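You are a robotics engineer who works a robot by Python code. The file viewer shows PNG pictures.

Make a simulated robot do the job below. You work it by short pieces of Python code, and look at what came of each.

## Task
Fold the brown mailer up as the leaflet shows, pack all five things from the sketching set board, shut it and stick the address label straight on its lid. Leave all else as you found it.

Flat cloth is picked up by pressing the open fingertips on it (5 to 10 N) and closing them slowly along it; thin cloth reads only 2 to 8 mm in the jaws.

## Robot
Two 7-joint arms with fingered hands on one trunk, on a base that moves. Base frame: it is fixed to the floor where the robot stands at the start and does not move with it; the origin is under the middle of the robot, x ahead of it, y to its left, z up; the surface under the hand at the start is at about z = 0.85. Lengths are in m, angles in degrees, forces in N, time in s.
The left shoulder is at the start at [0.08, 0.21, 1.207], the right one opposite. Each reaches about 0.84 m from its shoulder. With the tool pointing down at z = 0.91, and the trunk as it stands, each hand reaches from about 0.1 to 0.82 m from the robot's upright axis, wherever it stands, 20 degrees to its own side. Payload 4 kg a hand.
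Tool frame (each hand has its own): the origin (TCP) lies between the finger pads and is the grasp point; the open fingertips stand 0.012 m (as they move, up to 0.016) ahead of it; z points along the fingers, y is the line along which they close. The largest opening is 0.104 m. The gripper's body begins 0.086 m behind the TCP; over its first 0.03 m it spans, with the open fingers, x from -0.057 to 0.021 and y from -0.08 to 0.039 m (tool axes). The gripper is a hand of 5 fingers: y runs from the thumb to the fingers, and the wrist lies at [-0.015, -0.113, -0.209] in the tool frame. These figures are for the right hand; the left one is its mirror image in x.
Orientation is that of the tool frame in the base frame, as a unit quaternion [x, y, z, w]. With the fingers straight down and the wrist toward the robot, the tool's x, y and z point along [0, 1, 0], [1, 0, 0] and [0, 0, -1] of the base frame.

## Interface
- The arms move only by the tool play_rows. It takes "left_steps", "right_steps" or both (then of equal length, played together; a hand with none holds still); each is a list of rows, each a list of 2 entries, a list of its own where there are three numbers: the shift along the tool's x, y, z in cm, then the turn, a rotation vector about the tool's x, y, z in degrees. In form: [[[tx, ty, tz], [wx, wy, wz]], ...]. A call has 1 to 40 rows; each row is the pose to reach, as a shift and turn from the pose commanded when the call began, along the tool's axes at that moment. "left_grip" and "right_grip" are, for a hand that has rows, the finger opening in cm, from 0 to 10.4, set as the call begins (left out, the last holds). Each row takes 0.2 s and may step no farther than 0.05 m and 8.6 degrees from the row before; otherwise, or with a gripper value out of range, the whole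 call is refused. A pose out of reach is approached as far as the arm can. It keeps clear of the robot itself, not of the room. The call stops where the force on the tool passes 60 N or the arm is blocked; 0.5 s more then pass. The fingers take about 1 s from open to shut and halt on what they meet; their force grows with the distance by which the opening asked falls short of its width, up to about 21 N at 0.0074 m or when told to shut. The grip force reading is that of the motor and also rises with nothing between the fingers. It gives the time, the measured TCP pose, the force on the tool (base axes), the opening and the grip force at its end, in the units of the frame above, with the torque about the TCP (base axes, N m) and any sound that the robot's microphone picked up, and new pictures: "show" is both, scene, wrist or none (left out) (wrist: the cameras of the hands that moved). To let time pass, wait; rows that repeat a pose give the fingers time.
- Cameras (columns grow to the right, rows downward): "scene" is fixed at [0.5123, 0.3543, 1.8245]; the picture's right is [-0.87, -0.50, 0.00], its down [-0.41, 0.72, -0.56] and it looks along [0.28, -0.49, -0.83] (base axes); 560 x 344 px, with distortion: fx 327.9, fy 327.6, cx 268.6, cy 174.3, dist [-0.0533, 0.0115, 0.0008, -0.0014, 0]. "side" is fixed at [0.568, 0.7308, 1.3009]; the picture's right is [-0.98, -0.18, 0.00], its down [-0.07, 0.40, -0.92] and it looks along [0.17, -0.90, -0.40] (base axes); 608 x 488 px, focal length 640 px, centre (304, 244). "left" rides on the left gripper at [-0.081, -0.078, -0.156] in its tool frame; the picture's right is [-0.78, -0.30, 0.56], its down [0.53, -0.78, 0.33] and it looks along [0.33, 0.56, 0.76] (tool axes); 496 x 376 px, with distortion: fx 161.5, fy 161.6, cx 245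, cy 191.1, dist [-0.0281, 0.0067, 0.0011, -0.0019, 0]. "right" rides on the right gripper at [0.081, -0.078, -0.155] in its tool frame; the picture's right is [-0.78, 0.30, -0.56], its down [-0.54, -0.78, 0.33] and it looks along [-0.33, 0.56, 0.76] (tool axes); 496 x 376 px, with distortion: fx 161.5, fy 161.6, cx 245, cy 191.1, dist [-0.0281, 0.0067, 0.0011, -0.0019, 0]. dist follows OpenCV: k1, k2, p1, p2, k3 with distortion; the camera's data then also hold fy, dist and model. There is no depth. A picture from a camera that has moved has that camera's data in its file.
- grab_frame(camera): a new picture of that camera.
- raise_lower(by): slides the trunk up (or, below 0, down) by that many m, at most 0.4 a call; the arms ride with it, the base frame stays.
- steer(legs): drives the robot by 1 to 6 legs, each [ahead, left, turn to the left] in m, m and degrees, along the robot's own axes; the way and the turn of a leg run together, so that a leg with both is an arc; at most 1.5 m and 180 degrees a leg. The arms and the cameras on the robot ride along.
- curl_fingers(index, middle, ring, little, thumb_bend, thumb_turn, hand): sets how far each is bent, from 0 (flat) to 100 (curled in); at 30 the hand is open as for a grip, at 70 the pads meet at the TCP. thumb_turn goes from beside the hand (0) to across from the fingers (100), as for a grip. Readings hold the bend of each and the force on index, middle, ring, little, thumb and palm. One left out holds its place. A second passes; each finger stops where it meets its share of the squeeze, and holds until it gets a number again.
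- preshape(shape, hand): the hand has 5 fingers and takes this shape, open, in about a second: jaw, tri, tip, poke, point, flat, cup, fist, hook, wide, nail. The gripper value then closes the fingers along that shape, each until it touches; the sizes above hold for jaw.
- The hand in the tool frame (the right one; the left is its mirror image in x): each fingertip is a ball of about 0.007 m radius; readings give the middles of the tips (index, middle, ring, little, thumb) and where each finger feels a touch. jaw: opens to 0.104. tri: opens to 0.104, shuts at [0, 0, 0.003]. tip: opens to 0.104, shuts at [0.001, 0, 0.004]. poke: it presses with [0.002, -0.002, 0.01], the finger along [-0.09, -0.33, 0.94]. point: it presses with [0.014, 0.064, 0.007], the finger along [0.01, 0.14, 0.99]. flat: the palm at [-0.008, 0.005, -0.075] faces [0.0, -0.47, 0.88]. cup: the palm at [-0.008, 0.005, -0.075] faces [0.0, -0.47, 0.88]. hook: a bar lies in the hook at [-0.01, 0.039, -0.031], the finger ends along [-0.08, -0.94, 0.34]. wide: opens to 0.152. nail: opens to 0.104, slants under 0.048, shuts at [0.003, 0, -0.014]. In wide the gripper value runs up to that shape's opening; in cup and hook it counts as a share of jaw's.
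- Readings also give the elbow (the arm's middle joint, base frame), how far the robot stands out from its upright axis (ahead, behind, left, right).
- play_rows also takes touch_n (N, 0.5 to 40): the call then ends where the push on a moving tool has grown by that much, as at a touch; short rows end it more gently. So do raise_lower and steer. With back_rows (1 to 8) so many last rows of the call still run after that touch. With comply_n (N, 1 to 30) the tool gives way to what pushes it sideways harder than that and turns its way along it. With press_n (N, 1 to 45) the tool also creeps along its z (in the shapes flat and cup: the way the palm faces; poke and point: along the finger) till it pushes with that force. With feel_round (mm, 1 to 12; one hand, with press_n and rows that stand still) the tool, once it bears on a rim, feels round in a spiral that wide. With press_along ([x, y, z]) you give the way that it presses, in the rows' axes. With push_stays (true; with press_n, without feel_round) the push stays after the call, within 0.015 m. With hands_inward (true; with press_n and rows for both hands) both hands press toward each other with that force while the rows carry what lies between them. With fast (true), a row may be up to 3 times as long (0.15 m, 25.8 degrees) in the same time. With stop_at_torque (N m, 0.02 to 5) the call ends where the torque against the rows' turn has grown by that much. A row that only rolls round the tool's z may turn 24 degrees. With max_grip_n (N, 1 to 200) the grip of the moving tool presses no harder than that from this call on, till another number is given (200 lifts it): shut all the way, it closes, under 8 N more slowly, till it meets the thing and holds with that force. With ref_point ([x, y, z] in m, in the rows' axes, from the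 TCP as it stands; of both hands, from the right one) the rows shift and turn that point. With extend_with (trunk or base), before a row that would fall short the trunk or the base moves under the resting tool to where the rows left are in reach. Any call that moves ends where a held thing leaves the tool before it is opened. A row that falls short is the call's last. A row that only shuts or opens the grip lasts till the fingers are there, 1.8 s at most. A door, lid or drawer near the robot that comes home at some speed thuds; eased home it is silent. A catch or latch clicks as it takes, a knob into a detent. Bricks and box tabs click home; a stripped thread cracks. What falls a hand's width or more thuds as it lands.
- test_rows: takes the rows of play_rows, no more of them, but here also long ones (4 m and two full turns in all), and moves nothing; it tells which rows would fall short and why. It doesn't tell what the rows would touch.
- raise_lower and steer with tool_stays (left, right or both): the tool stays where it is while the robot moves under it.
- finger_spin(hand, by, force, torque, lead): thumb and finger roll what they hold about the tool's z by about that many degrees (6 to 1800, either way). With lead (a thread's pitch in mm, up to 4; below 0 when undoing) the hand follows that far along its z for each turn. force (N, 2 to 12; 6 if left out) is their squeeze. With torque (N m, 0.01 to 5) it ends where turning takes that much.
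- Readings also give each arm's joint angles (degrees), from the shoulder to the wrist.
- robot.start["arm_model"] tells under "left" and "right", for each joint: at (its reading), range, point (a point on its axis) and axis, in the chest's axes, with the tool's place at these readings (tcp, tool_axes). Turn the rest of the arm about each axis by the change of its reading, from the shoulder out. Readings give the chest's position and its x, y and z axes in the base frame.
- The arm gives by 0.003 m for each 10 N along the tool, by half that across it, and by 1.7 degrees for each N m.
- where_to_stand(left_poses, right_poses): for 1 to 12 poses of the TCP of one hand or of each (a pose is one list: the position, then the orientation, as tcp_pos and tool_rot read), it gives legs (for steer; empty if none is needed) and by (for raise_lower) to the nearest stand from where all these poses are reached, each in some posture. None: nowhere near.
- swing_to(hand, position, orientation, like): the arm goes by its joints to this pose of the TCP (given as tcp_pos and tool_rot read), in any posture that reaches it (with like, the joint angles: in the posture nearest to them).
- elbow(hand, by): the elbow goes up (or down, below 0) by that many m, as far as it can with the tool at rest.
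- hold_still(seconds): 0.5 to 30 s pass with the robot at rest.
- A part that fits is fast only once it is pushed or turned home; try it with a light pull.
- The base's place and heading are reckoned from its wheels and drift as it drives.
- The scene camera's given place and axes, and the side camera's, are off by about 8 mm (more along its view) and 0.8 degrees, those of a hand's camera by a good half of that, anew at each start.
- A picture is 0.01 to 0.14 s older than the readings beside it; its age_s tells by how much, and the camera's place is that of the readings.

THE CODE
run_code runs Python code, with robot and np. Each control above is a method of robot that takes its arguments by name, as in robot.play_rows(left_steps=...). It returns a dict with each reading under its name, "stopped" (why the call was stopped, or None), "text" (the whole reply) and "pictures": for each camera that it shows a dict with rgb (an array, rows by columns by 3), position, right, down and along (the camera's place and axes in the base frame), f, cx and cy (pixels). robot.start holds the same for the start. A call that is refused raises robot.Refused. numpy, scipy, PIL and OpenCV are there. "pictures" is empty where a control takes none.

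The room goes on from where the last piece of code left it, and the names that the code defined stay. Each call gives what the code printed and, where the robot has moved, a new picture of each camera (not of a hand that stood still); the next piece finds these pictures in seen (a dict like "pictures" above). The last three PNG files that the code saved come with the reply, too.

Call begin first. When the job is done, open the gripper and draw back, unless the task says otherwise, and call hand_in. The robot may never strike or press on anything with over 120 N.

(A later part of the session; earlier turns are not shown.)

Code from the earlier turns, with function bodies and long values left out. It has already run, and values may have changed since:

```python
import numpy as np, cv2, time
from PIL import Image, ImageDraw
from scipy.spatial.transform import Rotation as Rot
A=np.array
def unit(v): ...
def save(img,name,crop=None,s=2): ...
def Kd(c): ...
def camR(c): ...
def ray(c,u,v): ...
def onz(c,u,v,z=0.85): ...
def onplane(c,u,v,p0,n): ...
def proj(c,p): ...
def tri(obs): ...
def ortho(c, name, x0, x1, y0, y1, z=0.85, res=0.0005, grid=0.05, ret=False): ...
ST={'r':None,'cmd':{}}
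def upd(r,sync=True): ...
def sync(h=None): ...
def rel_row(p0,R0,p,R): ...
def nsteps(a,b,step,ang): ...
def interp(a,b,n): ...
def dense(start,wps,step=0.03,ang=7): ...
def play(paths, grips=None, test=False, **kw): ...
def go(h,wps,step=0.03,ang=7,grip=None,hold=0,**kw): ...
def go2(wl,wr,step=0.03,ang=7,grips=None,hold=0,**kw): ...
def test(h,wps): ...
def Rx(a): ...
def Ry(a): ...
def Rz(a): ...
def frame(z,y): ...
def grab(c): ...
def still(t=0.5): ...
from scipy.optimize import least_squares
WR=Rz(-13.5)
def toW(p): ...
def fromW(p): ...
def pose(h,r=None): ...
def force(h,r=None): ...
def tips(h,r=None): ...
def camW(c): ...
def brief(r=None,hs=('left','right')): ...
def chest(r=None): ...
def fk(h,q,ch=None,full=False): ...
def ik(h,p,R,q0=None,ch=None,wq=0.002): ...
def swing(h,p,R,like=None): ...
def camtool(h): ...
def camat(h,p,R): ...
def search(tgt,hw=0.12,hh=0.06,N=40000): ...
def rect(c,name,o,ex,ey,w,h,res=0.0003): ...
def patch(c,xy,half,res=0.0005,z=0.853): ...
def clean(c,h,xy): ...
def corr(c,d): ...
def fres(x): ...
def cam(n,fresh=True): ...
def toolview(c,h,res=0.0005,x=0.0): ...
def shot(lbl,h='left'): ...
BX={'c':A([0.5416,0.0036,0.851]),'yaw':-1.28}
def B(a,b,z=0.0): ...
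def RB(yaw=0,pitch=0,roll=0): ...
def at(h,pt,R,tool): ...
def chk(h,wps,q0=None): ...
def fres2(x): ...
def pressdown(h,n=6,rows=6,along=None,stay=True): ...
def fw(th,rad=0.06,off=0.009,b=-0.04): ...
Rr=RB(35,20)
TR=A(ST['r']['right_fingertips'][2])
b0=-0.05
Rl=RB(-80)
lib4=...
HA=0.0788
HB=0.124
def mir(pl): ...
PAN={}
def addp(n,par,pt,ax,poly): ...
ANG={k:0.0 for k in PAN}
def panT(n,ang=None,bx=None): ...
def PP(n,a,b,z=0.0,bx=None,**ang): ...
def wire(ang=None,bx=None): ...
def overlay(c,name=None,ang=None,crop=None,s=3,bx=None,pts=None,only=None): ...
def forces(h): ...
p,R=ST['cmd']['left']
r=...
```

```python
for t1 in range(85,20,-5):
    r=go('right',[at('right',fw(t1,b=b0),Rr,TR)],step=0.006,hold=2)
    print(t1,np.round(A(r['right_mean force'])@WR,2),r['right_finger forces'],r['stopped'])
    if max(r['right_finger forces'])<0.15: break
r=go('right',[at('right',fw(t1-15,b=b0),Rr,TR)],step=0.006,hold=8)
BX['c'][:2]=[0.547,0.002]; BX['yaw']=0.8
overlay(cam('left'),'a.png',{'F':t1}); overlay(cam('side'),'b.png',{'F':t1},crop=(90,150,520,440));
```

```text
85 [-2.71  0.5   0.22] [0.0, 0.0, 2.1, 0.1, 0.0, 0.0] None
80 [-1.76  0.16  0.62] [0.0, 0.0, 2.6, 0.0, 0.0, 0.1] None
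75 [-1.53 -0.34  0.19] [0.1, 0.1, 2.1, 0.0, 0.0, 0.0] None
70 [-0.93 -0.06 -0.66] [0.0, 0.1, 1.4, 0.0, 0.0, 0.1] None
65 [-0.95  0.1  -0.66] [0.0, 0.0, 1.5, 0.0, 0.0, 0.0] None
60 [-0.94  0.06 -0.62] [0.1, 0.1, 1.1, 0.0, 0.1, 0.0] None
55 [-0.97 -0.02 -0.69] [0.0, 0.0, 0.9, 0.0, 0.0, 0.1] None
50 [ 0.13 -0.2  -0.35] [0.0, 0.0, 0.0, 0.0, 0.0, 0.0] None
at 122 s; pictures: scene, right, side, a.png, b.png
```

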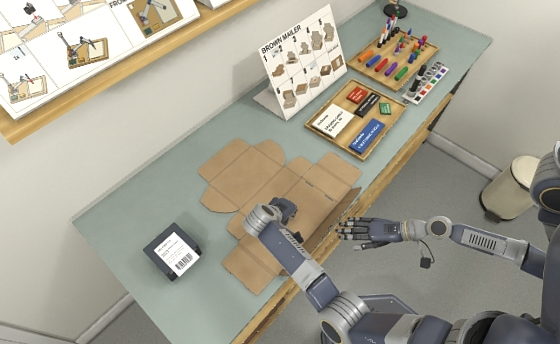

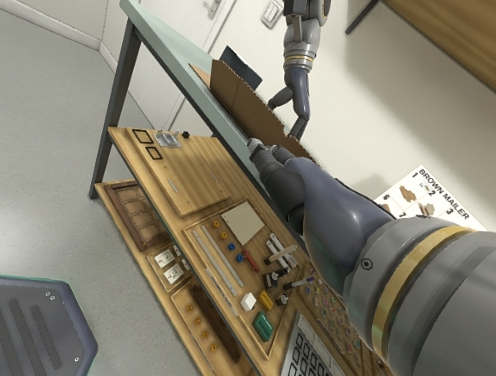

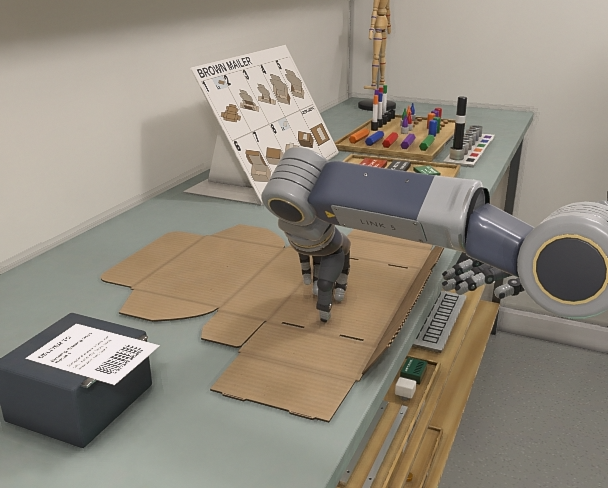

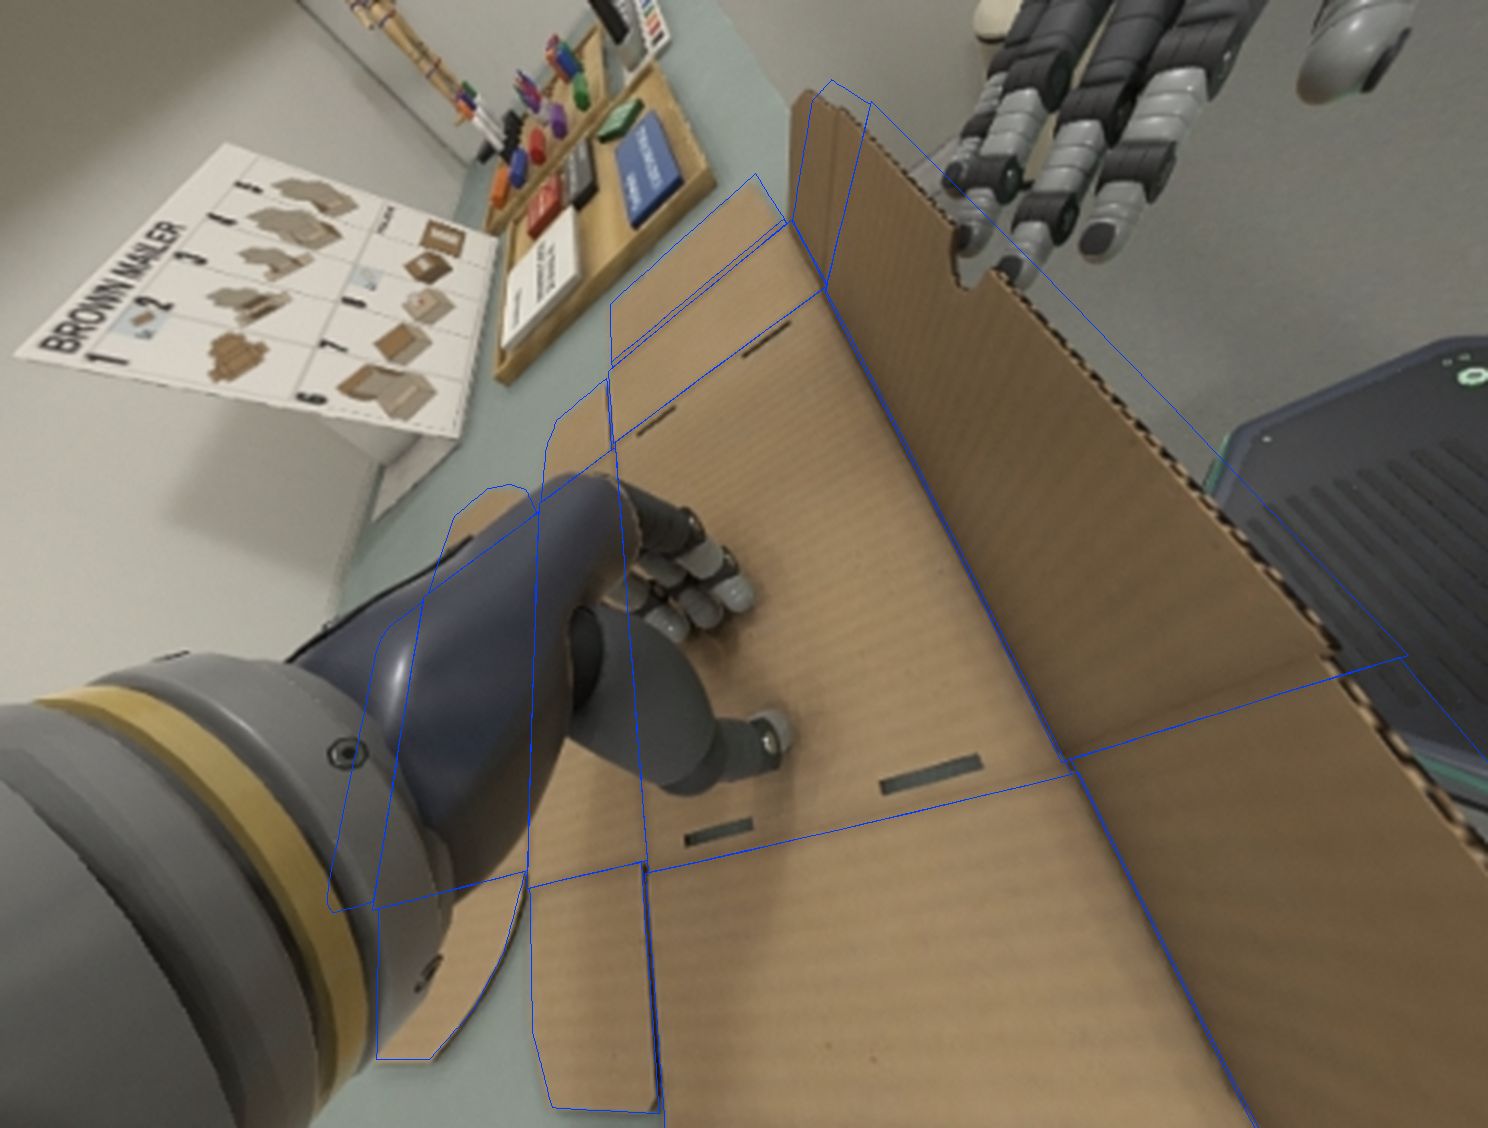

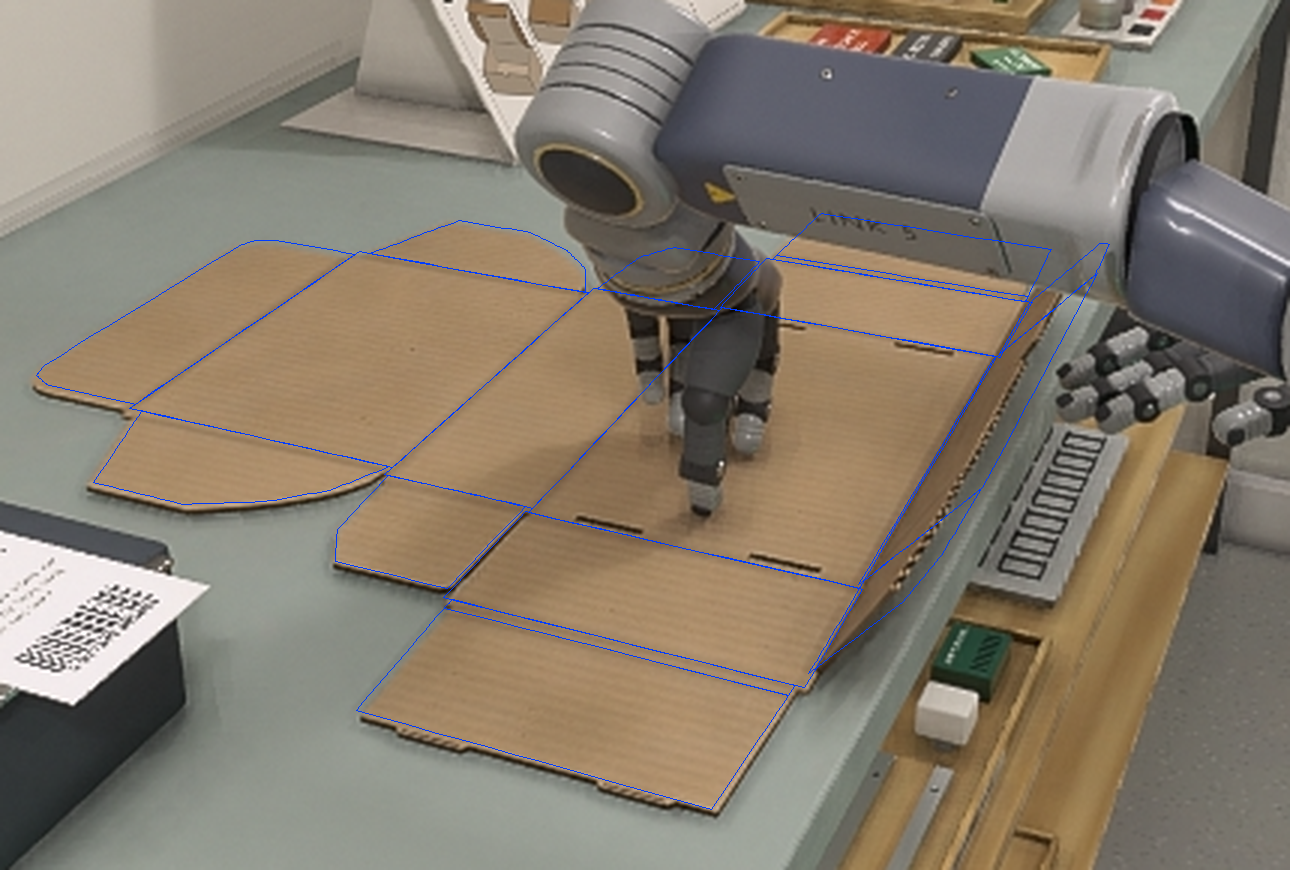

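```python
def fitbox(picks,free=(),pose_free=True,show=True,s=3,crop=None):
    # picks: (cam,panel,a,b,z,u,v) with u,v raw pixels
    x0=np.r_[BX['c'][:2],BX['yaw']/100,[ANG[k]/100 for k in free]]
    def un(x): return {'c':A([x[0],x[1],BX['c'][2]]),'yaw':x[2]*100},{k:x[3+i]*100 for i,k in enumerate(free)}
    def f(x):
        bx,an=un(x); o=[proj(c,PP(n,a,b,z,bx,**an))[0]-(u,v) for c,n,a,b,z,u,v in picks]
        return np.r_[np.concatenate(o),(x[:3]-x0[:3])*(1 if pose_free else 1e4),(x[3:]-x0[3:])*0.1]
    s_=least_squares(f,x0); bx,an=un(s_.x); BX.update(bx); ANG.update(an)
    if show: print('box',BX['c'],'yaw %.2f'%BX['yaw'],{k:round(v,1) for k,v in an.items()},'res',np.round(f(s_.x)[:2*len(picks)],1))
def px(u,v,s=3,o=(0,0)): return (u/s-0.5+o[0],v/s-0.5+o[1])
cl=cam('left'); ANG['F']=55
fitbox([(cl,'base',-.058,.117,0,*px(980,763)),(cl,'base',.058,.117,0,*px(685,840)),(cl,'base',-.058,-.117,0,*px(791,322)),(cl,'base',.058,-.117,0,*px(637,436)),
        (cl,'F',-.156,.1205,0,*px(1328,648))],['F'])
def fw(th,rad=0.06,off=0.009,b=-0.04):
    return PP('F',-HA-rad,b,-0.0015-off,F=th)
r=go('right',[at('right',fw(t,0.056,b=b0),Rr,TR) for t in range(45,121,5)],step=0.005,hold=5); print(forces('right'))
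cl=cam('left'); overlay(cl,'a.png',{'F':120})
r=go('right',[at('right',fw(t,0.056,b=b0),Rr,TR) for t in range(120,64,-5)],step=0.006,hold=8); print(forces('right'))
cl=cam('left'); overlay(cl,'b.png',{'F':90});
```

```text
box [0.5488 0.0004 0.8535] yaw 1.46 {'F': np.float64(57.9)} res [ 0.1 -0.9 -0.1  0.5 -0.7 -0.7 -0.5 -0.6  0.1  0.4]
(array([-1.8,  0.4,  4.3]), [0.1, 0.6, 5.3, 0.0, 0.0, 0.0])
(array([-3. ,  0. , 13.9]), [0.0, 0.0, 15.3, 0.1, 0.0, 0.0])
at 132 s; pictures: scene, right, side, a.png, b.png
```

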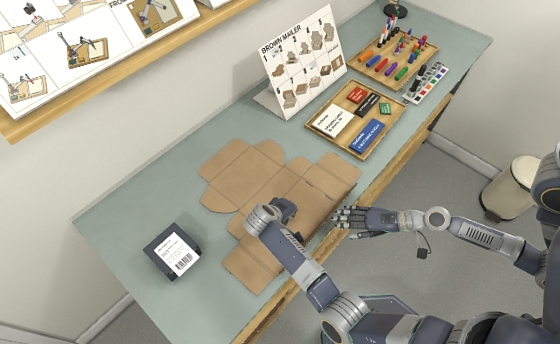

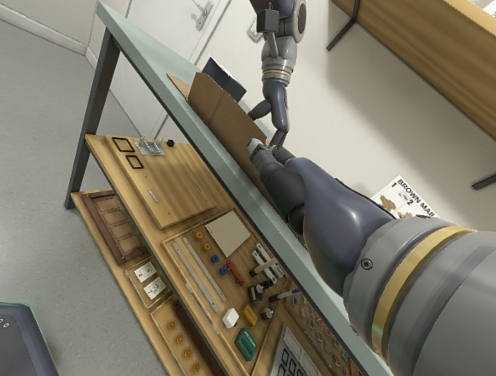

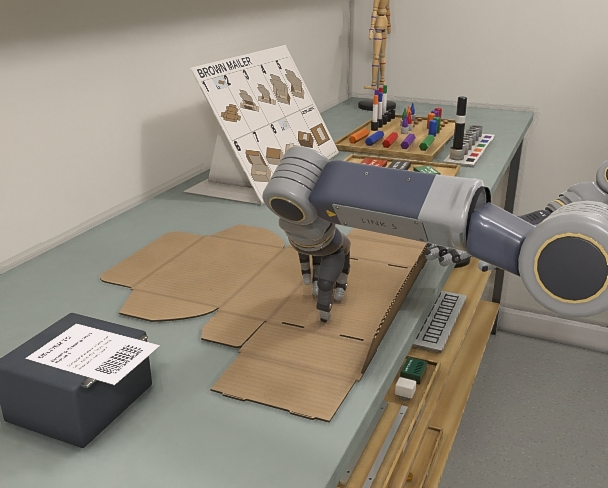

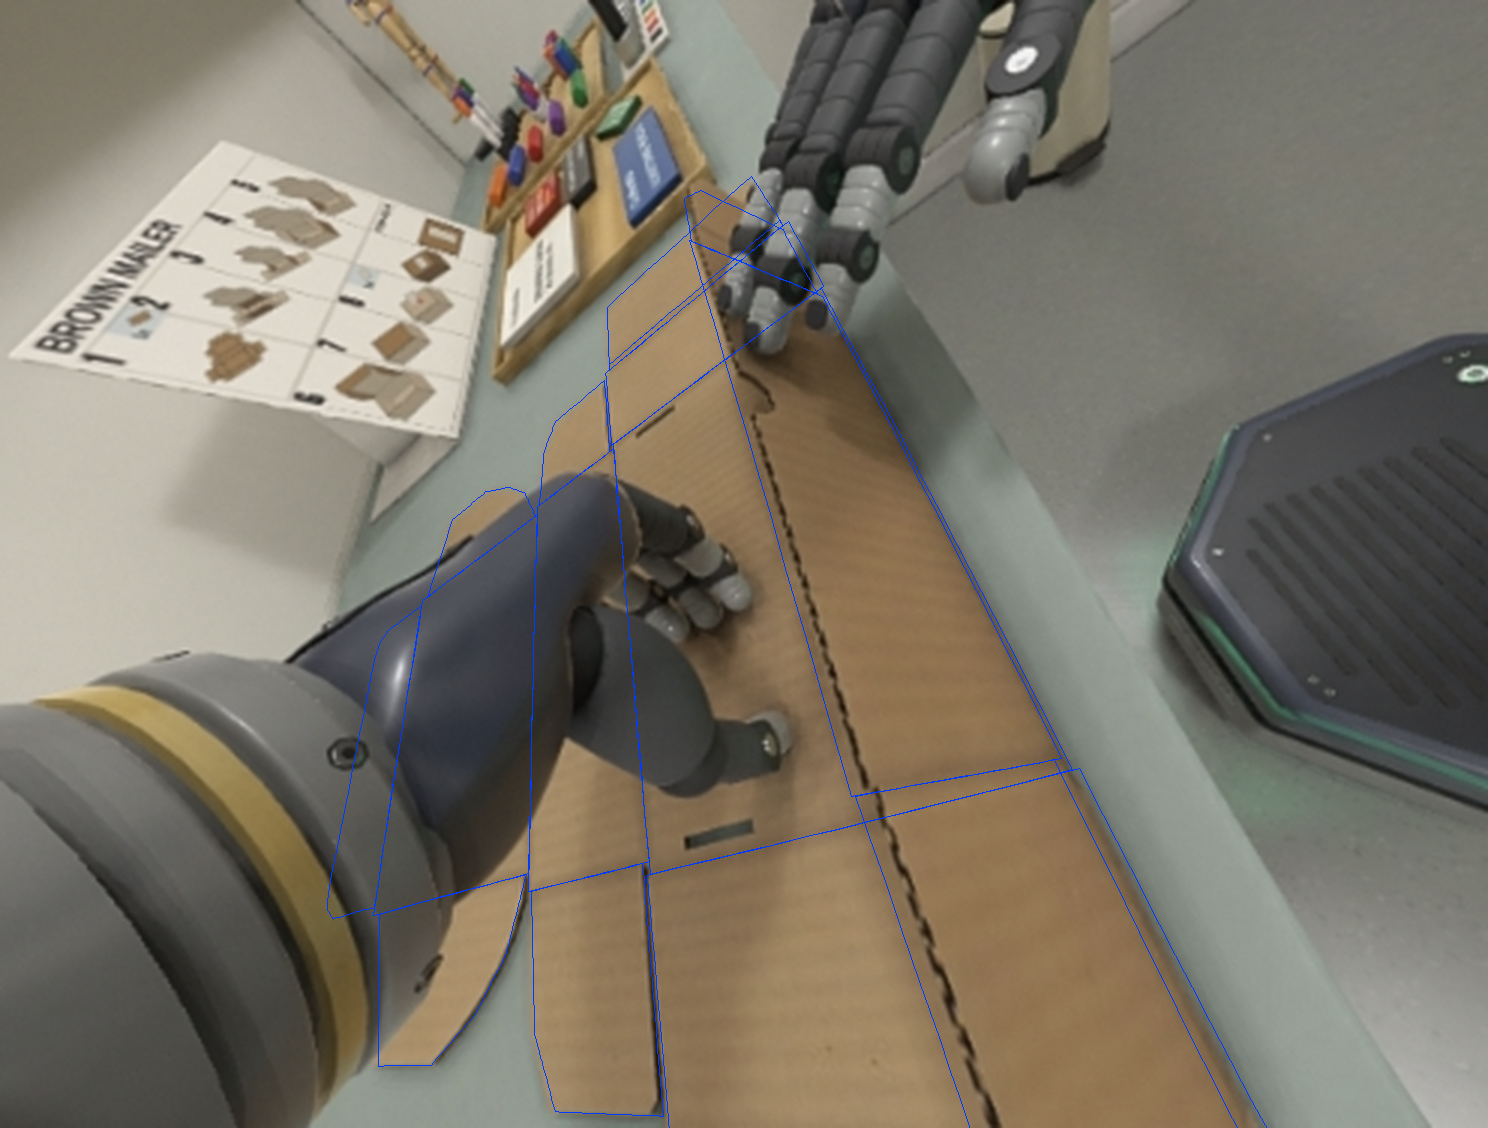

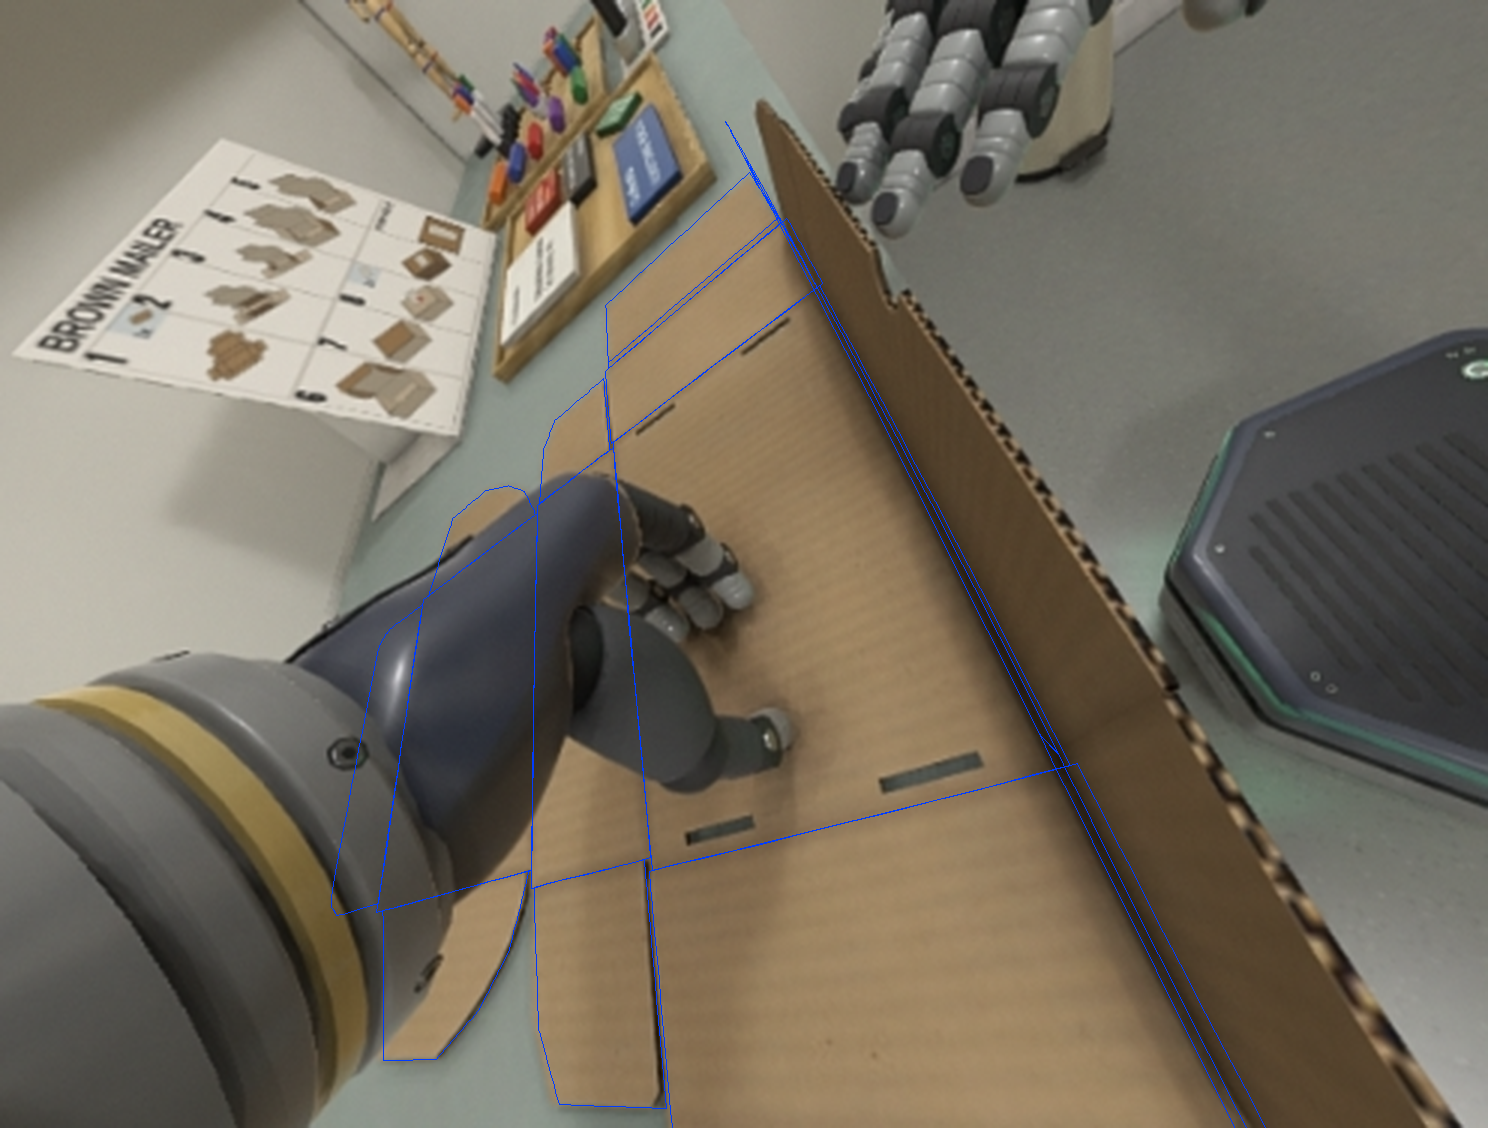

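```python
r=still(1.0); brief(); print(tips('right'))
p,R=pose('right')
for t in r.get('right_touch',[]):
    if t is not None: print('touch',p+R@A(t))
print(ST['cmd']['right'][0],p)
save(cam('left'),'a.png',crop=(230,0,370,130),s=8)
save(cam('side'),'b.png',crop=(380,210,520,320),s=8)
```

```text
t=132.7 stopped: None [('left_mean force', [2.47, -0.99, 18.56]), ('left_still pressing with', 18), ('left_touch', [[-0.0085, 0.031, 0.0116], None, None, None, [-0.0027, -0.0342, 0.0123]]), ('right_mean force', [-3.72, 0.78, 15.77]), ('right_touch', [None, None, [-0.0365, 0.1048, -0.0217], None, None])]
  left p [0.5528 0.0615 0.8652] F [ 2.5  0.4 17.8] w 0.0459 gf 0.2 ff [8.4, 0.0, 0.0, 0.1, 8.9, 0.0] q [2.1, 38.6, -12.6, 50.6, 44.2, -78.4, -78.1]
  right p [ 0.3563 -0.0706  0.8639] F [-4.   1.1 16.9] w 0.096 gf 0.1 ff [0.1, 0.0, 17.2, 0.0, 0.1, 0.0] q [-4.2, -29.9, -4.0, 107.0, 47.9, -28.0, -60.9]
[[ 0.4152 -0.0166  0.9245]
 [ 0.4358 -0.0295  0.9246]
 [ 0.4384 -0.0522  0.9262]
 [ 0.4297 -0.0856  0.9236]
 [ 0.3604 -0.0178  0.9282]]
touch [ 0.4482 -0.0518  0.9271]
[ 0.3549 -0.0703  0.8505] [ 0.3563 -0.0706  0.8639]
at 133 s; pictures: scene, side, a.png, b.png
```

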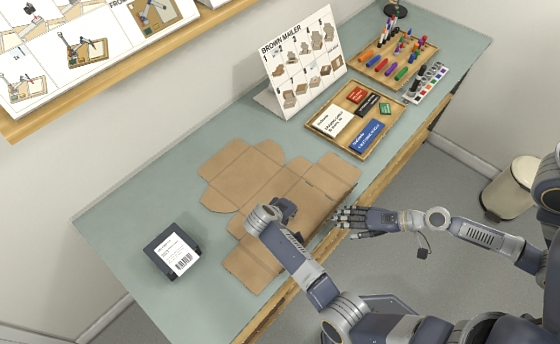

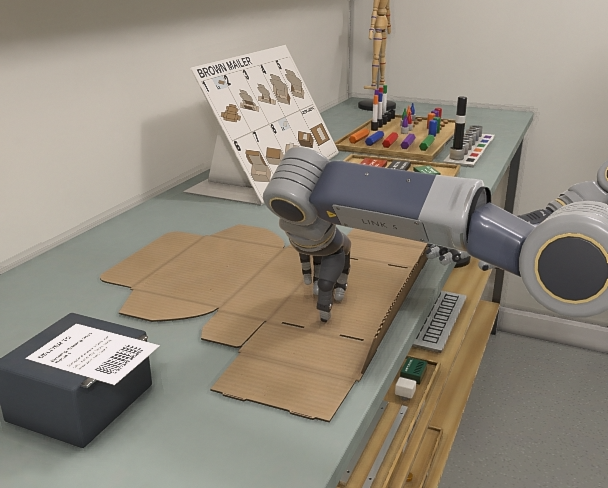

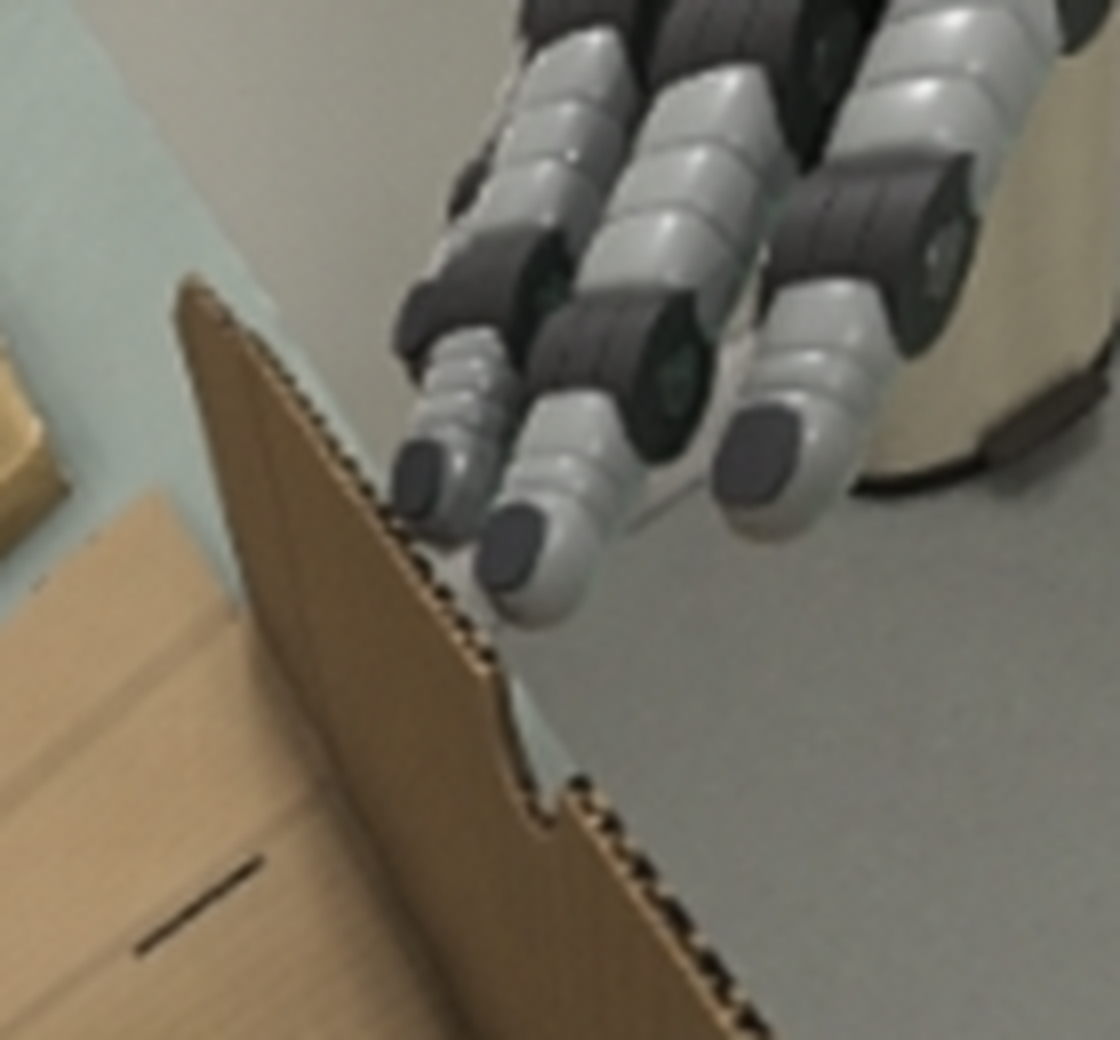

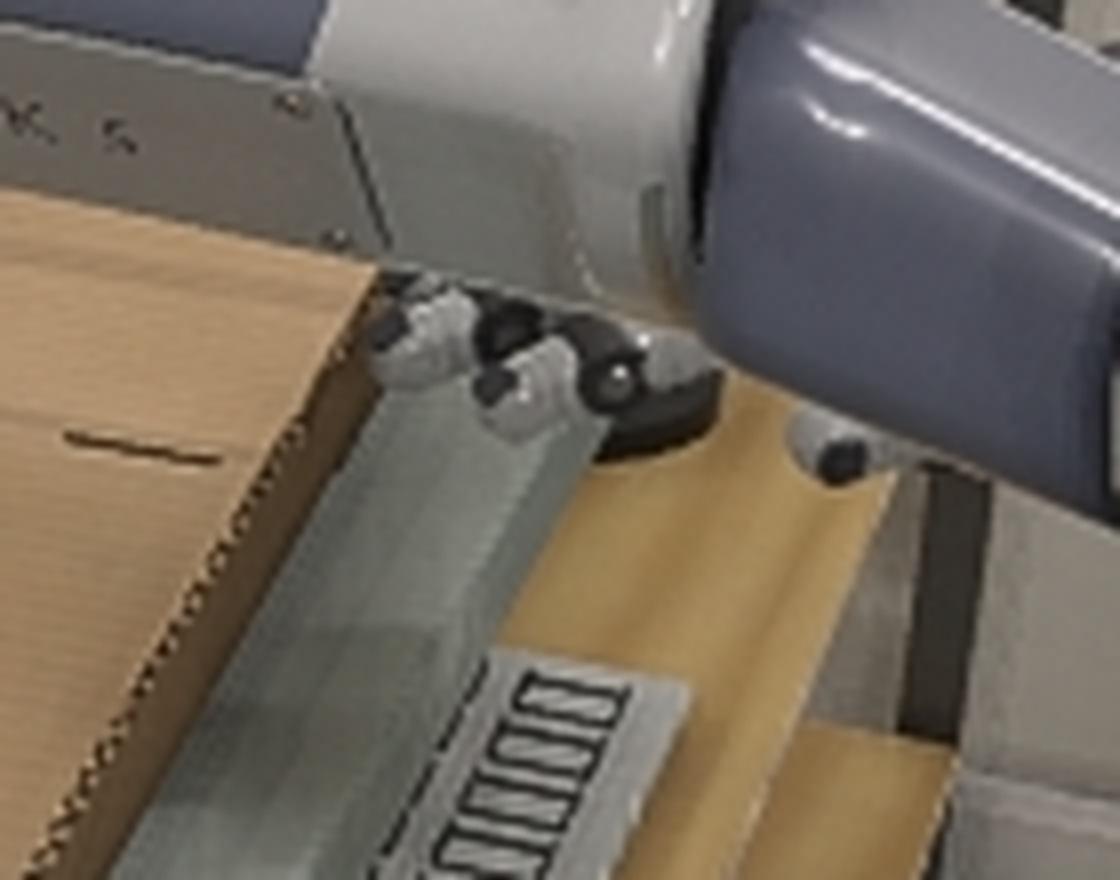

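```python
p,R=A([0.3549,-0.0703,0.8505]),Rr
print(ST['cmd']['right'][0])
ST['cmd']['right']=(p,R)
for dz in (0.01,0.02,0.03):
    r=go('right',[(p+A([0,0,dz]),R)],step=0.005,hold=2); print(forces('right'),pose('right')[0],tips('right')[2]); ST['cmd']['right']=(p+A([0,0,dz]),R)
r=go('right',[(p+A([-0.03,0,0.035]),R)],step=0.006,hold=6); print(forces('right'),pose('right')[0],tips('right')[2])
cl=cam('left'); overlay(cl,'b.png',{'F':80});
```

```text
[ 0.3549 -0.0703  0.8505]
(array([-3.5,  0.7, 12.3]), [0.0, 0.0, 12.5, 0.0, 0.0, 0.0]) [ 0.3567 -0.0712  0.8689] [ 0.4392 -0.0525  0.9242]
(array([-1.8,  0.9,  5.8]), [0.1, 0.0, 6.0, 0.1, 0.0, 0.0]) [ 0.3549 -0.0708  0.8738] [ 0.438  -0.0533  0.9235]
(array([ 0.2,  0.7, -0.5]), [0.1, 0.1, 0.0, 0.0, 0.0, 0.0]) [ 0.3546 -0.0719  0.8787] [ 0.4427 -0.0537  0.9355]
(array([0.6, 0.4, 0.2]), [0.1, 0.0, 0.0, 0.0, 0.0, 0.0]) [ 0.3239 -0.0706  0.8845] [ 0.412  -0.0521  0.9413]
at 139 s; pictures: scene, right, side, b.png
```

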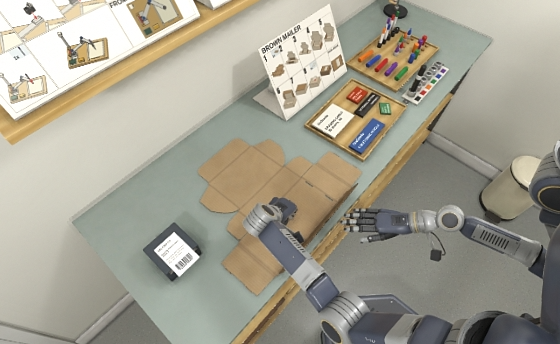

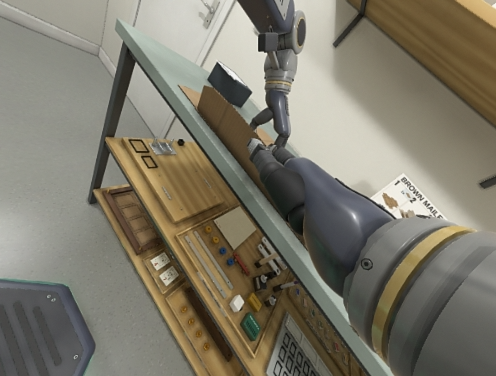

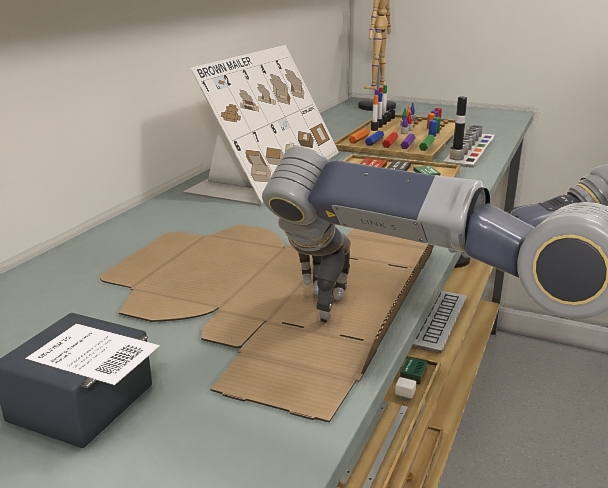

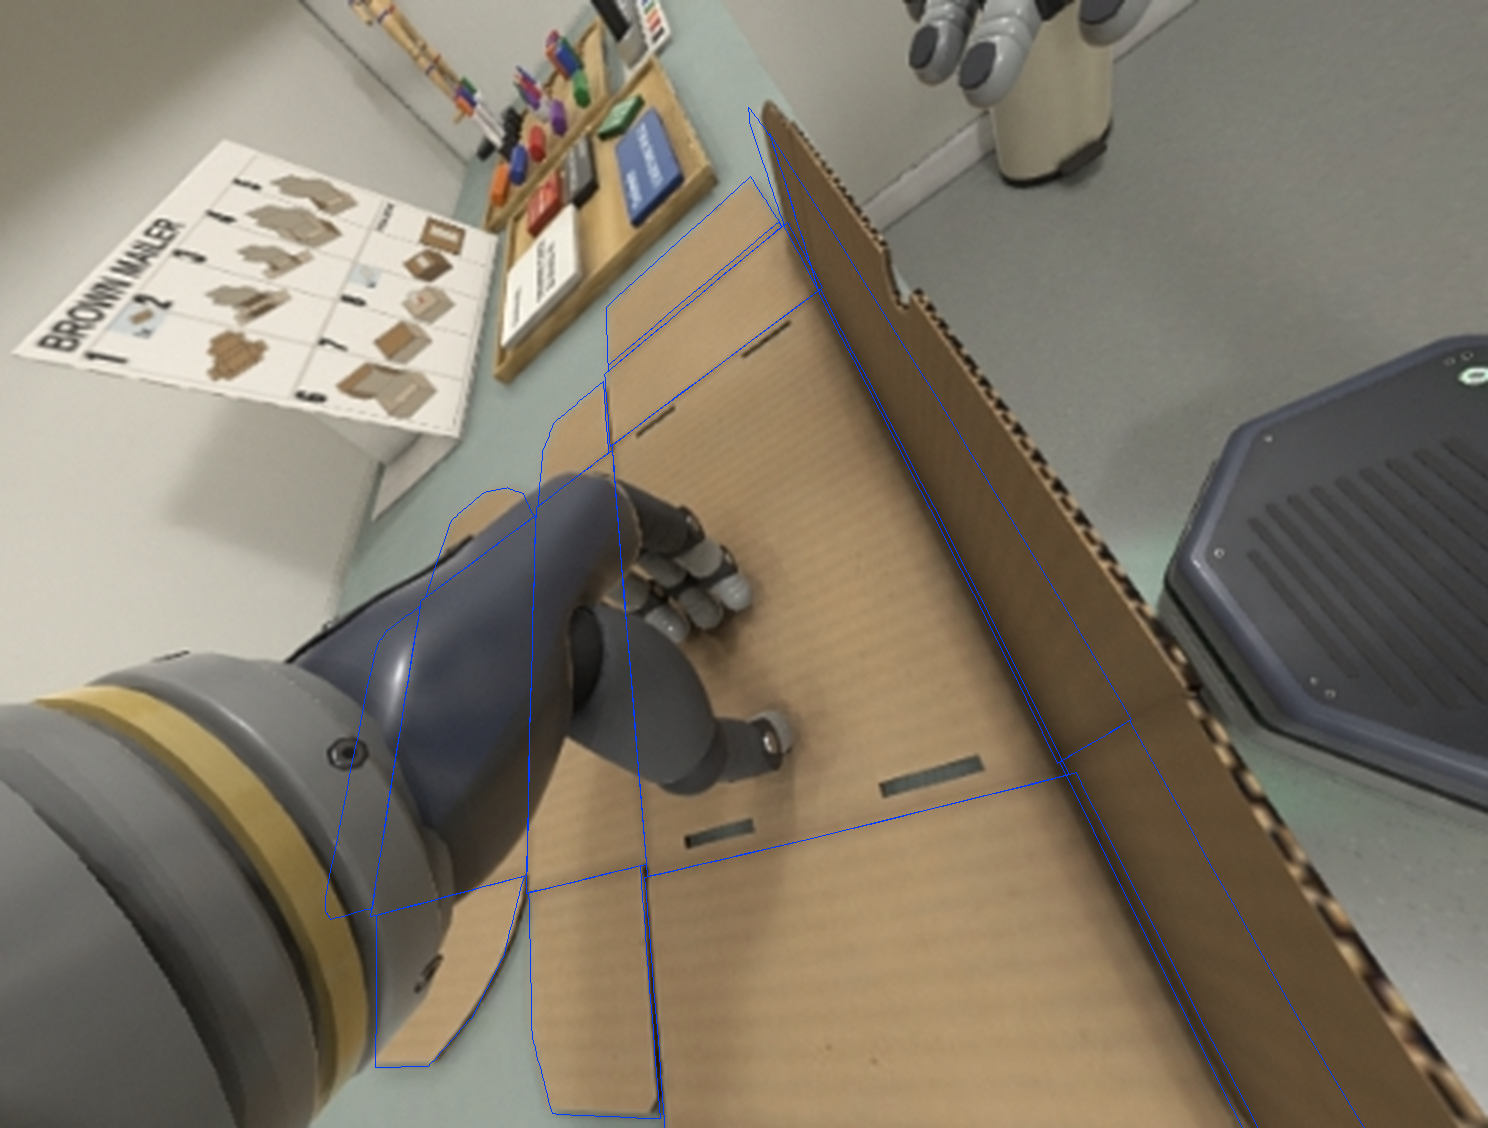

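```python
print(ST['r']['right_fingertips'],ST['r']['right_bend'])
fitbox([(cl,'base',-.058,.117,0,*px(982,763)),(cl,'base',.058,.117,0,*px(685,842)),(cl,'base',-.058,-.117,0,*px(791,323)),(cl,'base',.058,-.117,0,*px(637,436)),
        (cl,'F',-.156,.1205,0,*px(1185,690))],['F'])
def hold_at(h,pt,R,n=18,lift=0.015,grip=None):
    sync(h); p,R0=ST['cmd'][h]
    go(h,[(p+A([0,0,lift]),R0),(pt+A([0,0,0.012+lift]),R)],step=0.015,grip=grip)
    r=go(h,[(pt+A([0,0,0.002]),R)],step=0.004,touch_n=3)
    return pressdown(h,n,rows=8)
r=hold_at('left',B(0.025,0.045,0),RB(-80),18,grip=7); brief(hs=['left'])
Rr=RB(30,8)
upd(robot.preshape(shape='flat',hand='right')); TR=A(ST['r']['right_fingertips'][2]); print(ST['r']['right_fingertips'])
b0=-0.035
r=go('right',[at('right',fw(60,0.048,0.02,b0),Rr,TR)],step=0.01)
r=go('right',[at('right',fw(t,0.048,b=b0),Rr,TR) for t in range(65,141,5)],step=0.005,hold=5); print(forces('right'),tips('right')[2],fw(140,0.048,b=b0))
cl=cam('left'); overlay(cl,'a.png',{'F':140})
r=go('right',[at('right',fw(t,0.052,b=b0),Rr,TR) for t in range(135,89,-5)],step=0.006); print(forces('right'))
r=go('right',[at('right',fw(90,0.056,0.04,b0),Rr,TR)],step=0.006,hold=6); print(forces('right'))
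cl=cam('left'); overlay(cl,'b.png',{'F':88});
```

```text
[[0.0111, 0.0967, -0.024], [-0.011, 0.1058, -0.0193], [-0.0336, 0.0979, -0.0246], [-0.0551, 0.0743, -0.0333], [0.0399, 0.056, -0.0469]] [0.0, 0.0, 0.0, 2.0, 70.0, 0.0]
box [ 0.5487 -0.0012  0.8535] yaw 1.65 {'F': np.float64(74.1)} res [-0.  -0.2  0.1  0.4 -0.6 -1.  -0.6 -0.6  0.1  0.2]
t=143.2 stopped: None [('left_mean force', [-2.8, 0.92, 15.73]), ('left_still pressing with', 18), ('left_touch', [None, [0.0091, 0.0413, 0.012], None, None, [-0.0036, -0.0496, 0.0107]]), ('right_mean force', [0.02, 0.07, -0.07]), ("left joints allow a turn about the tool's z of", [30.0, -160.0])]
  left p [0.5714 0.0452 0.865 ] F [-4.4  1.1 18.9] w 0.0696 gf 0.0 ff [0.1, 12.7, 0.0, 0.0, 5.9, 0.1] q [-0.5, 42.0, -12.1, 45.3, 44.2, -74.9, -75.4]
[[0.0111, 0.0967, -0.024], [-0.011, 0.1058, -0.0193], [-0.0336, 0.0979, -0.0246], [-0.0547, 0.0738, -0.0332], [0.0399, 0.056, -0.0469]]
(array([-2.9, -0.4,  3.1]), [0.0, 0.9, 4.4, 0.0, 0.1, 0.1]) [ 0.4997 -0.0376  0.8906] [ 0.5019 -0.0376  0.8897]
(array([-1.1,  0. , -0.1]), [0.0, 0.1, 0.0, 0.0, 0.0, 0.0])
(array([-0.2,  0.3,  0.8]), [0.1, 0.0, 0.0, 0.0, 0.0, 0.1])
at 156 s; pictures: scene, right, left, side, a.png, b.png
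```

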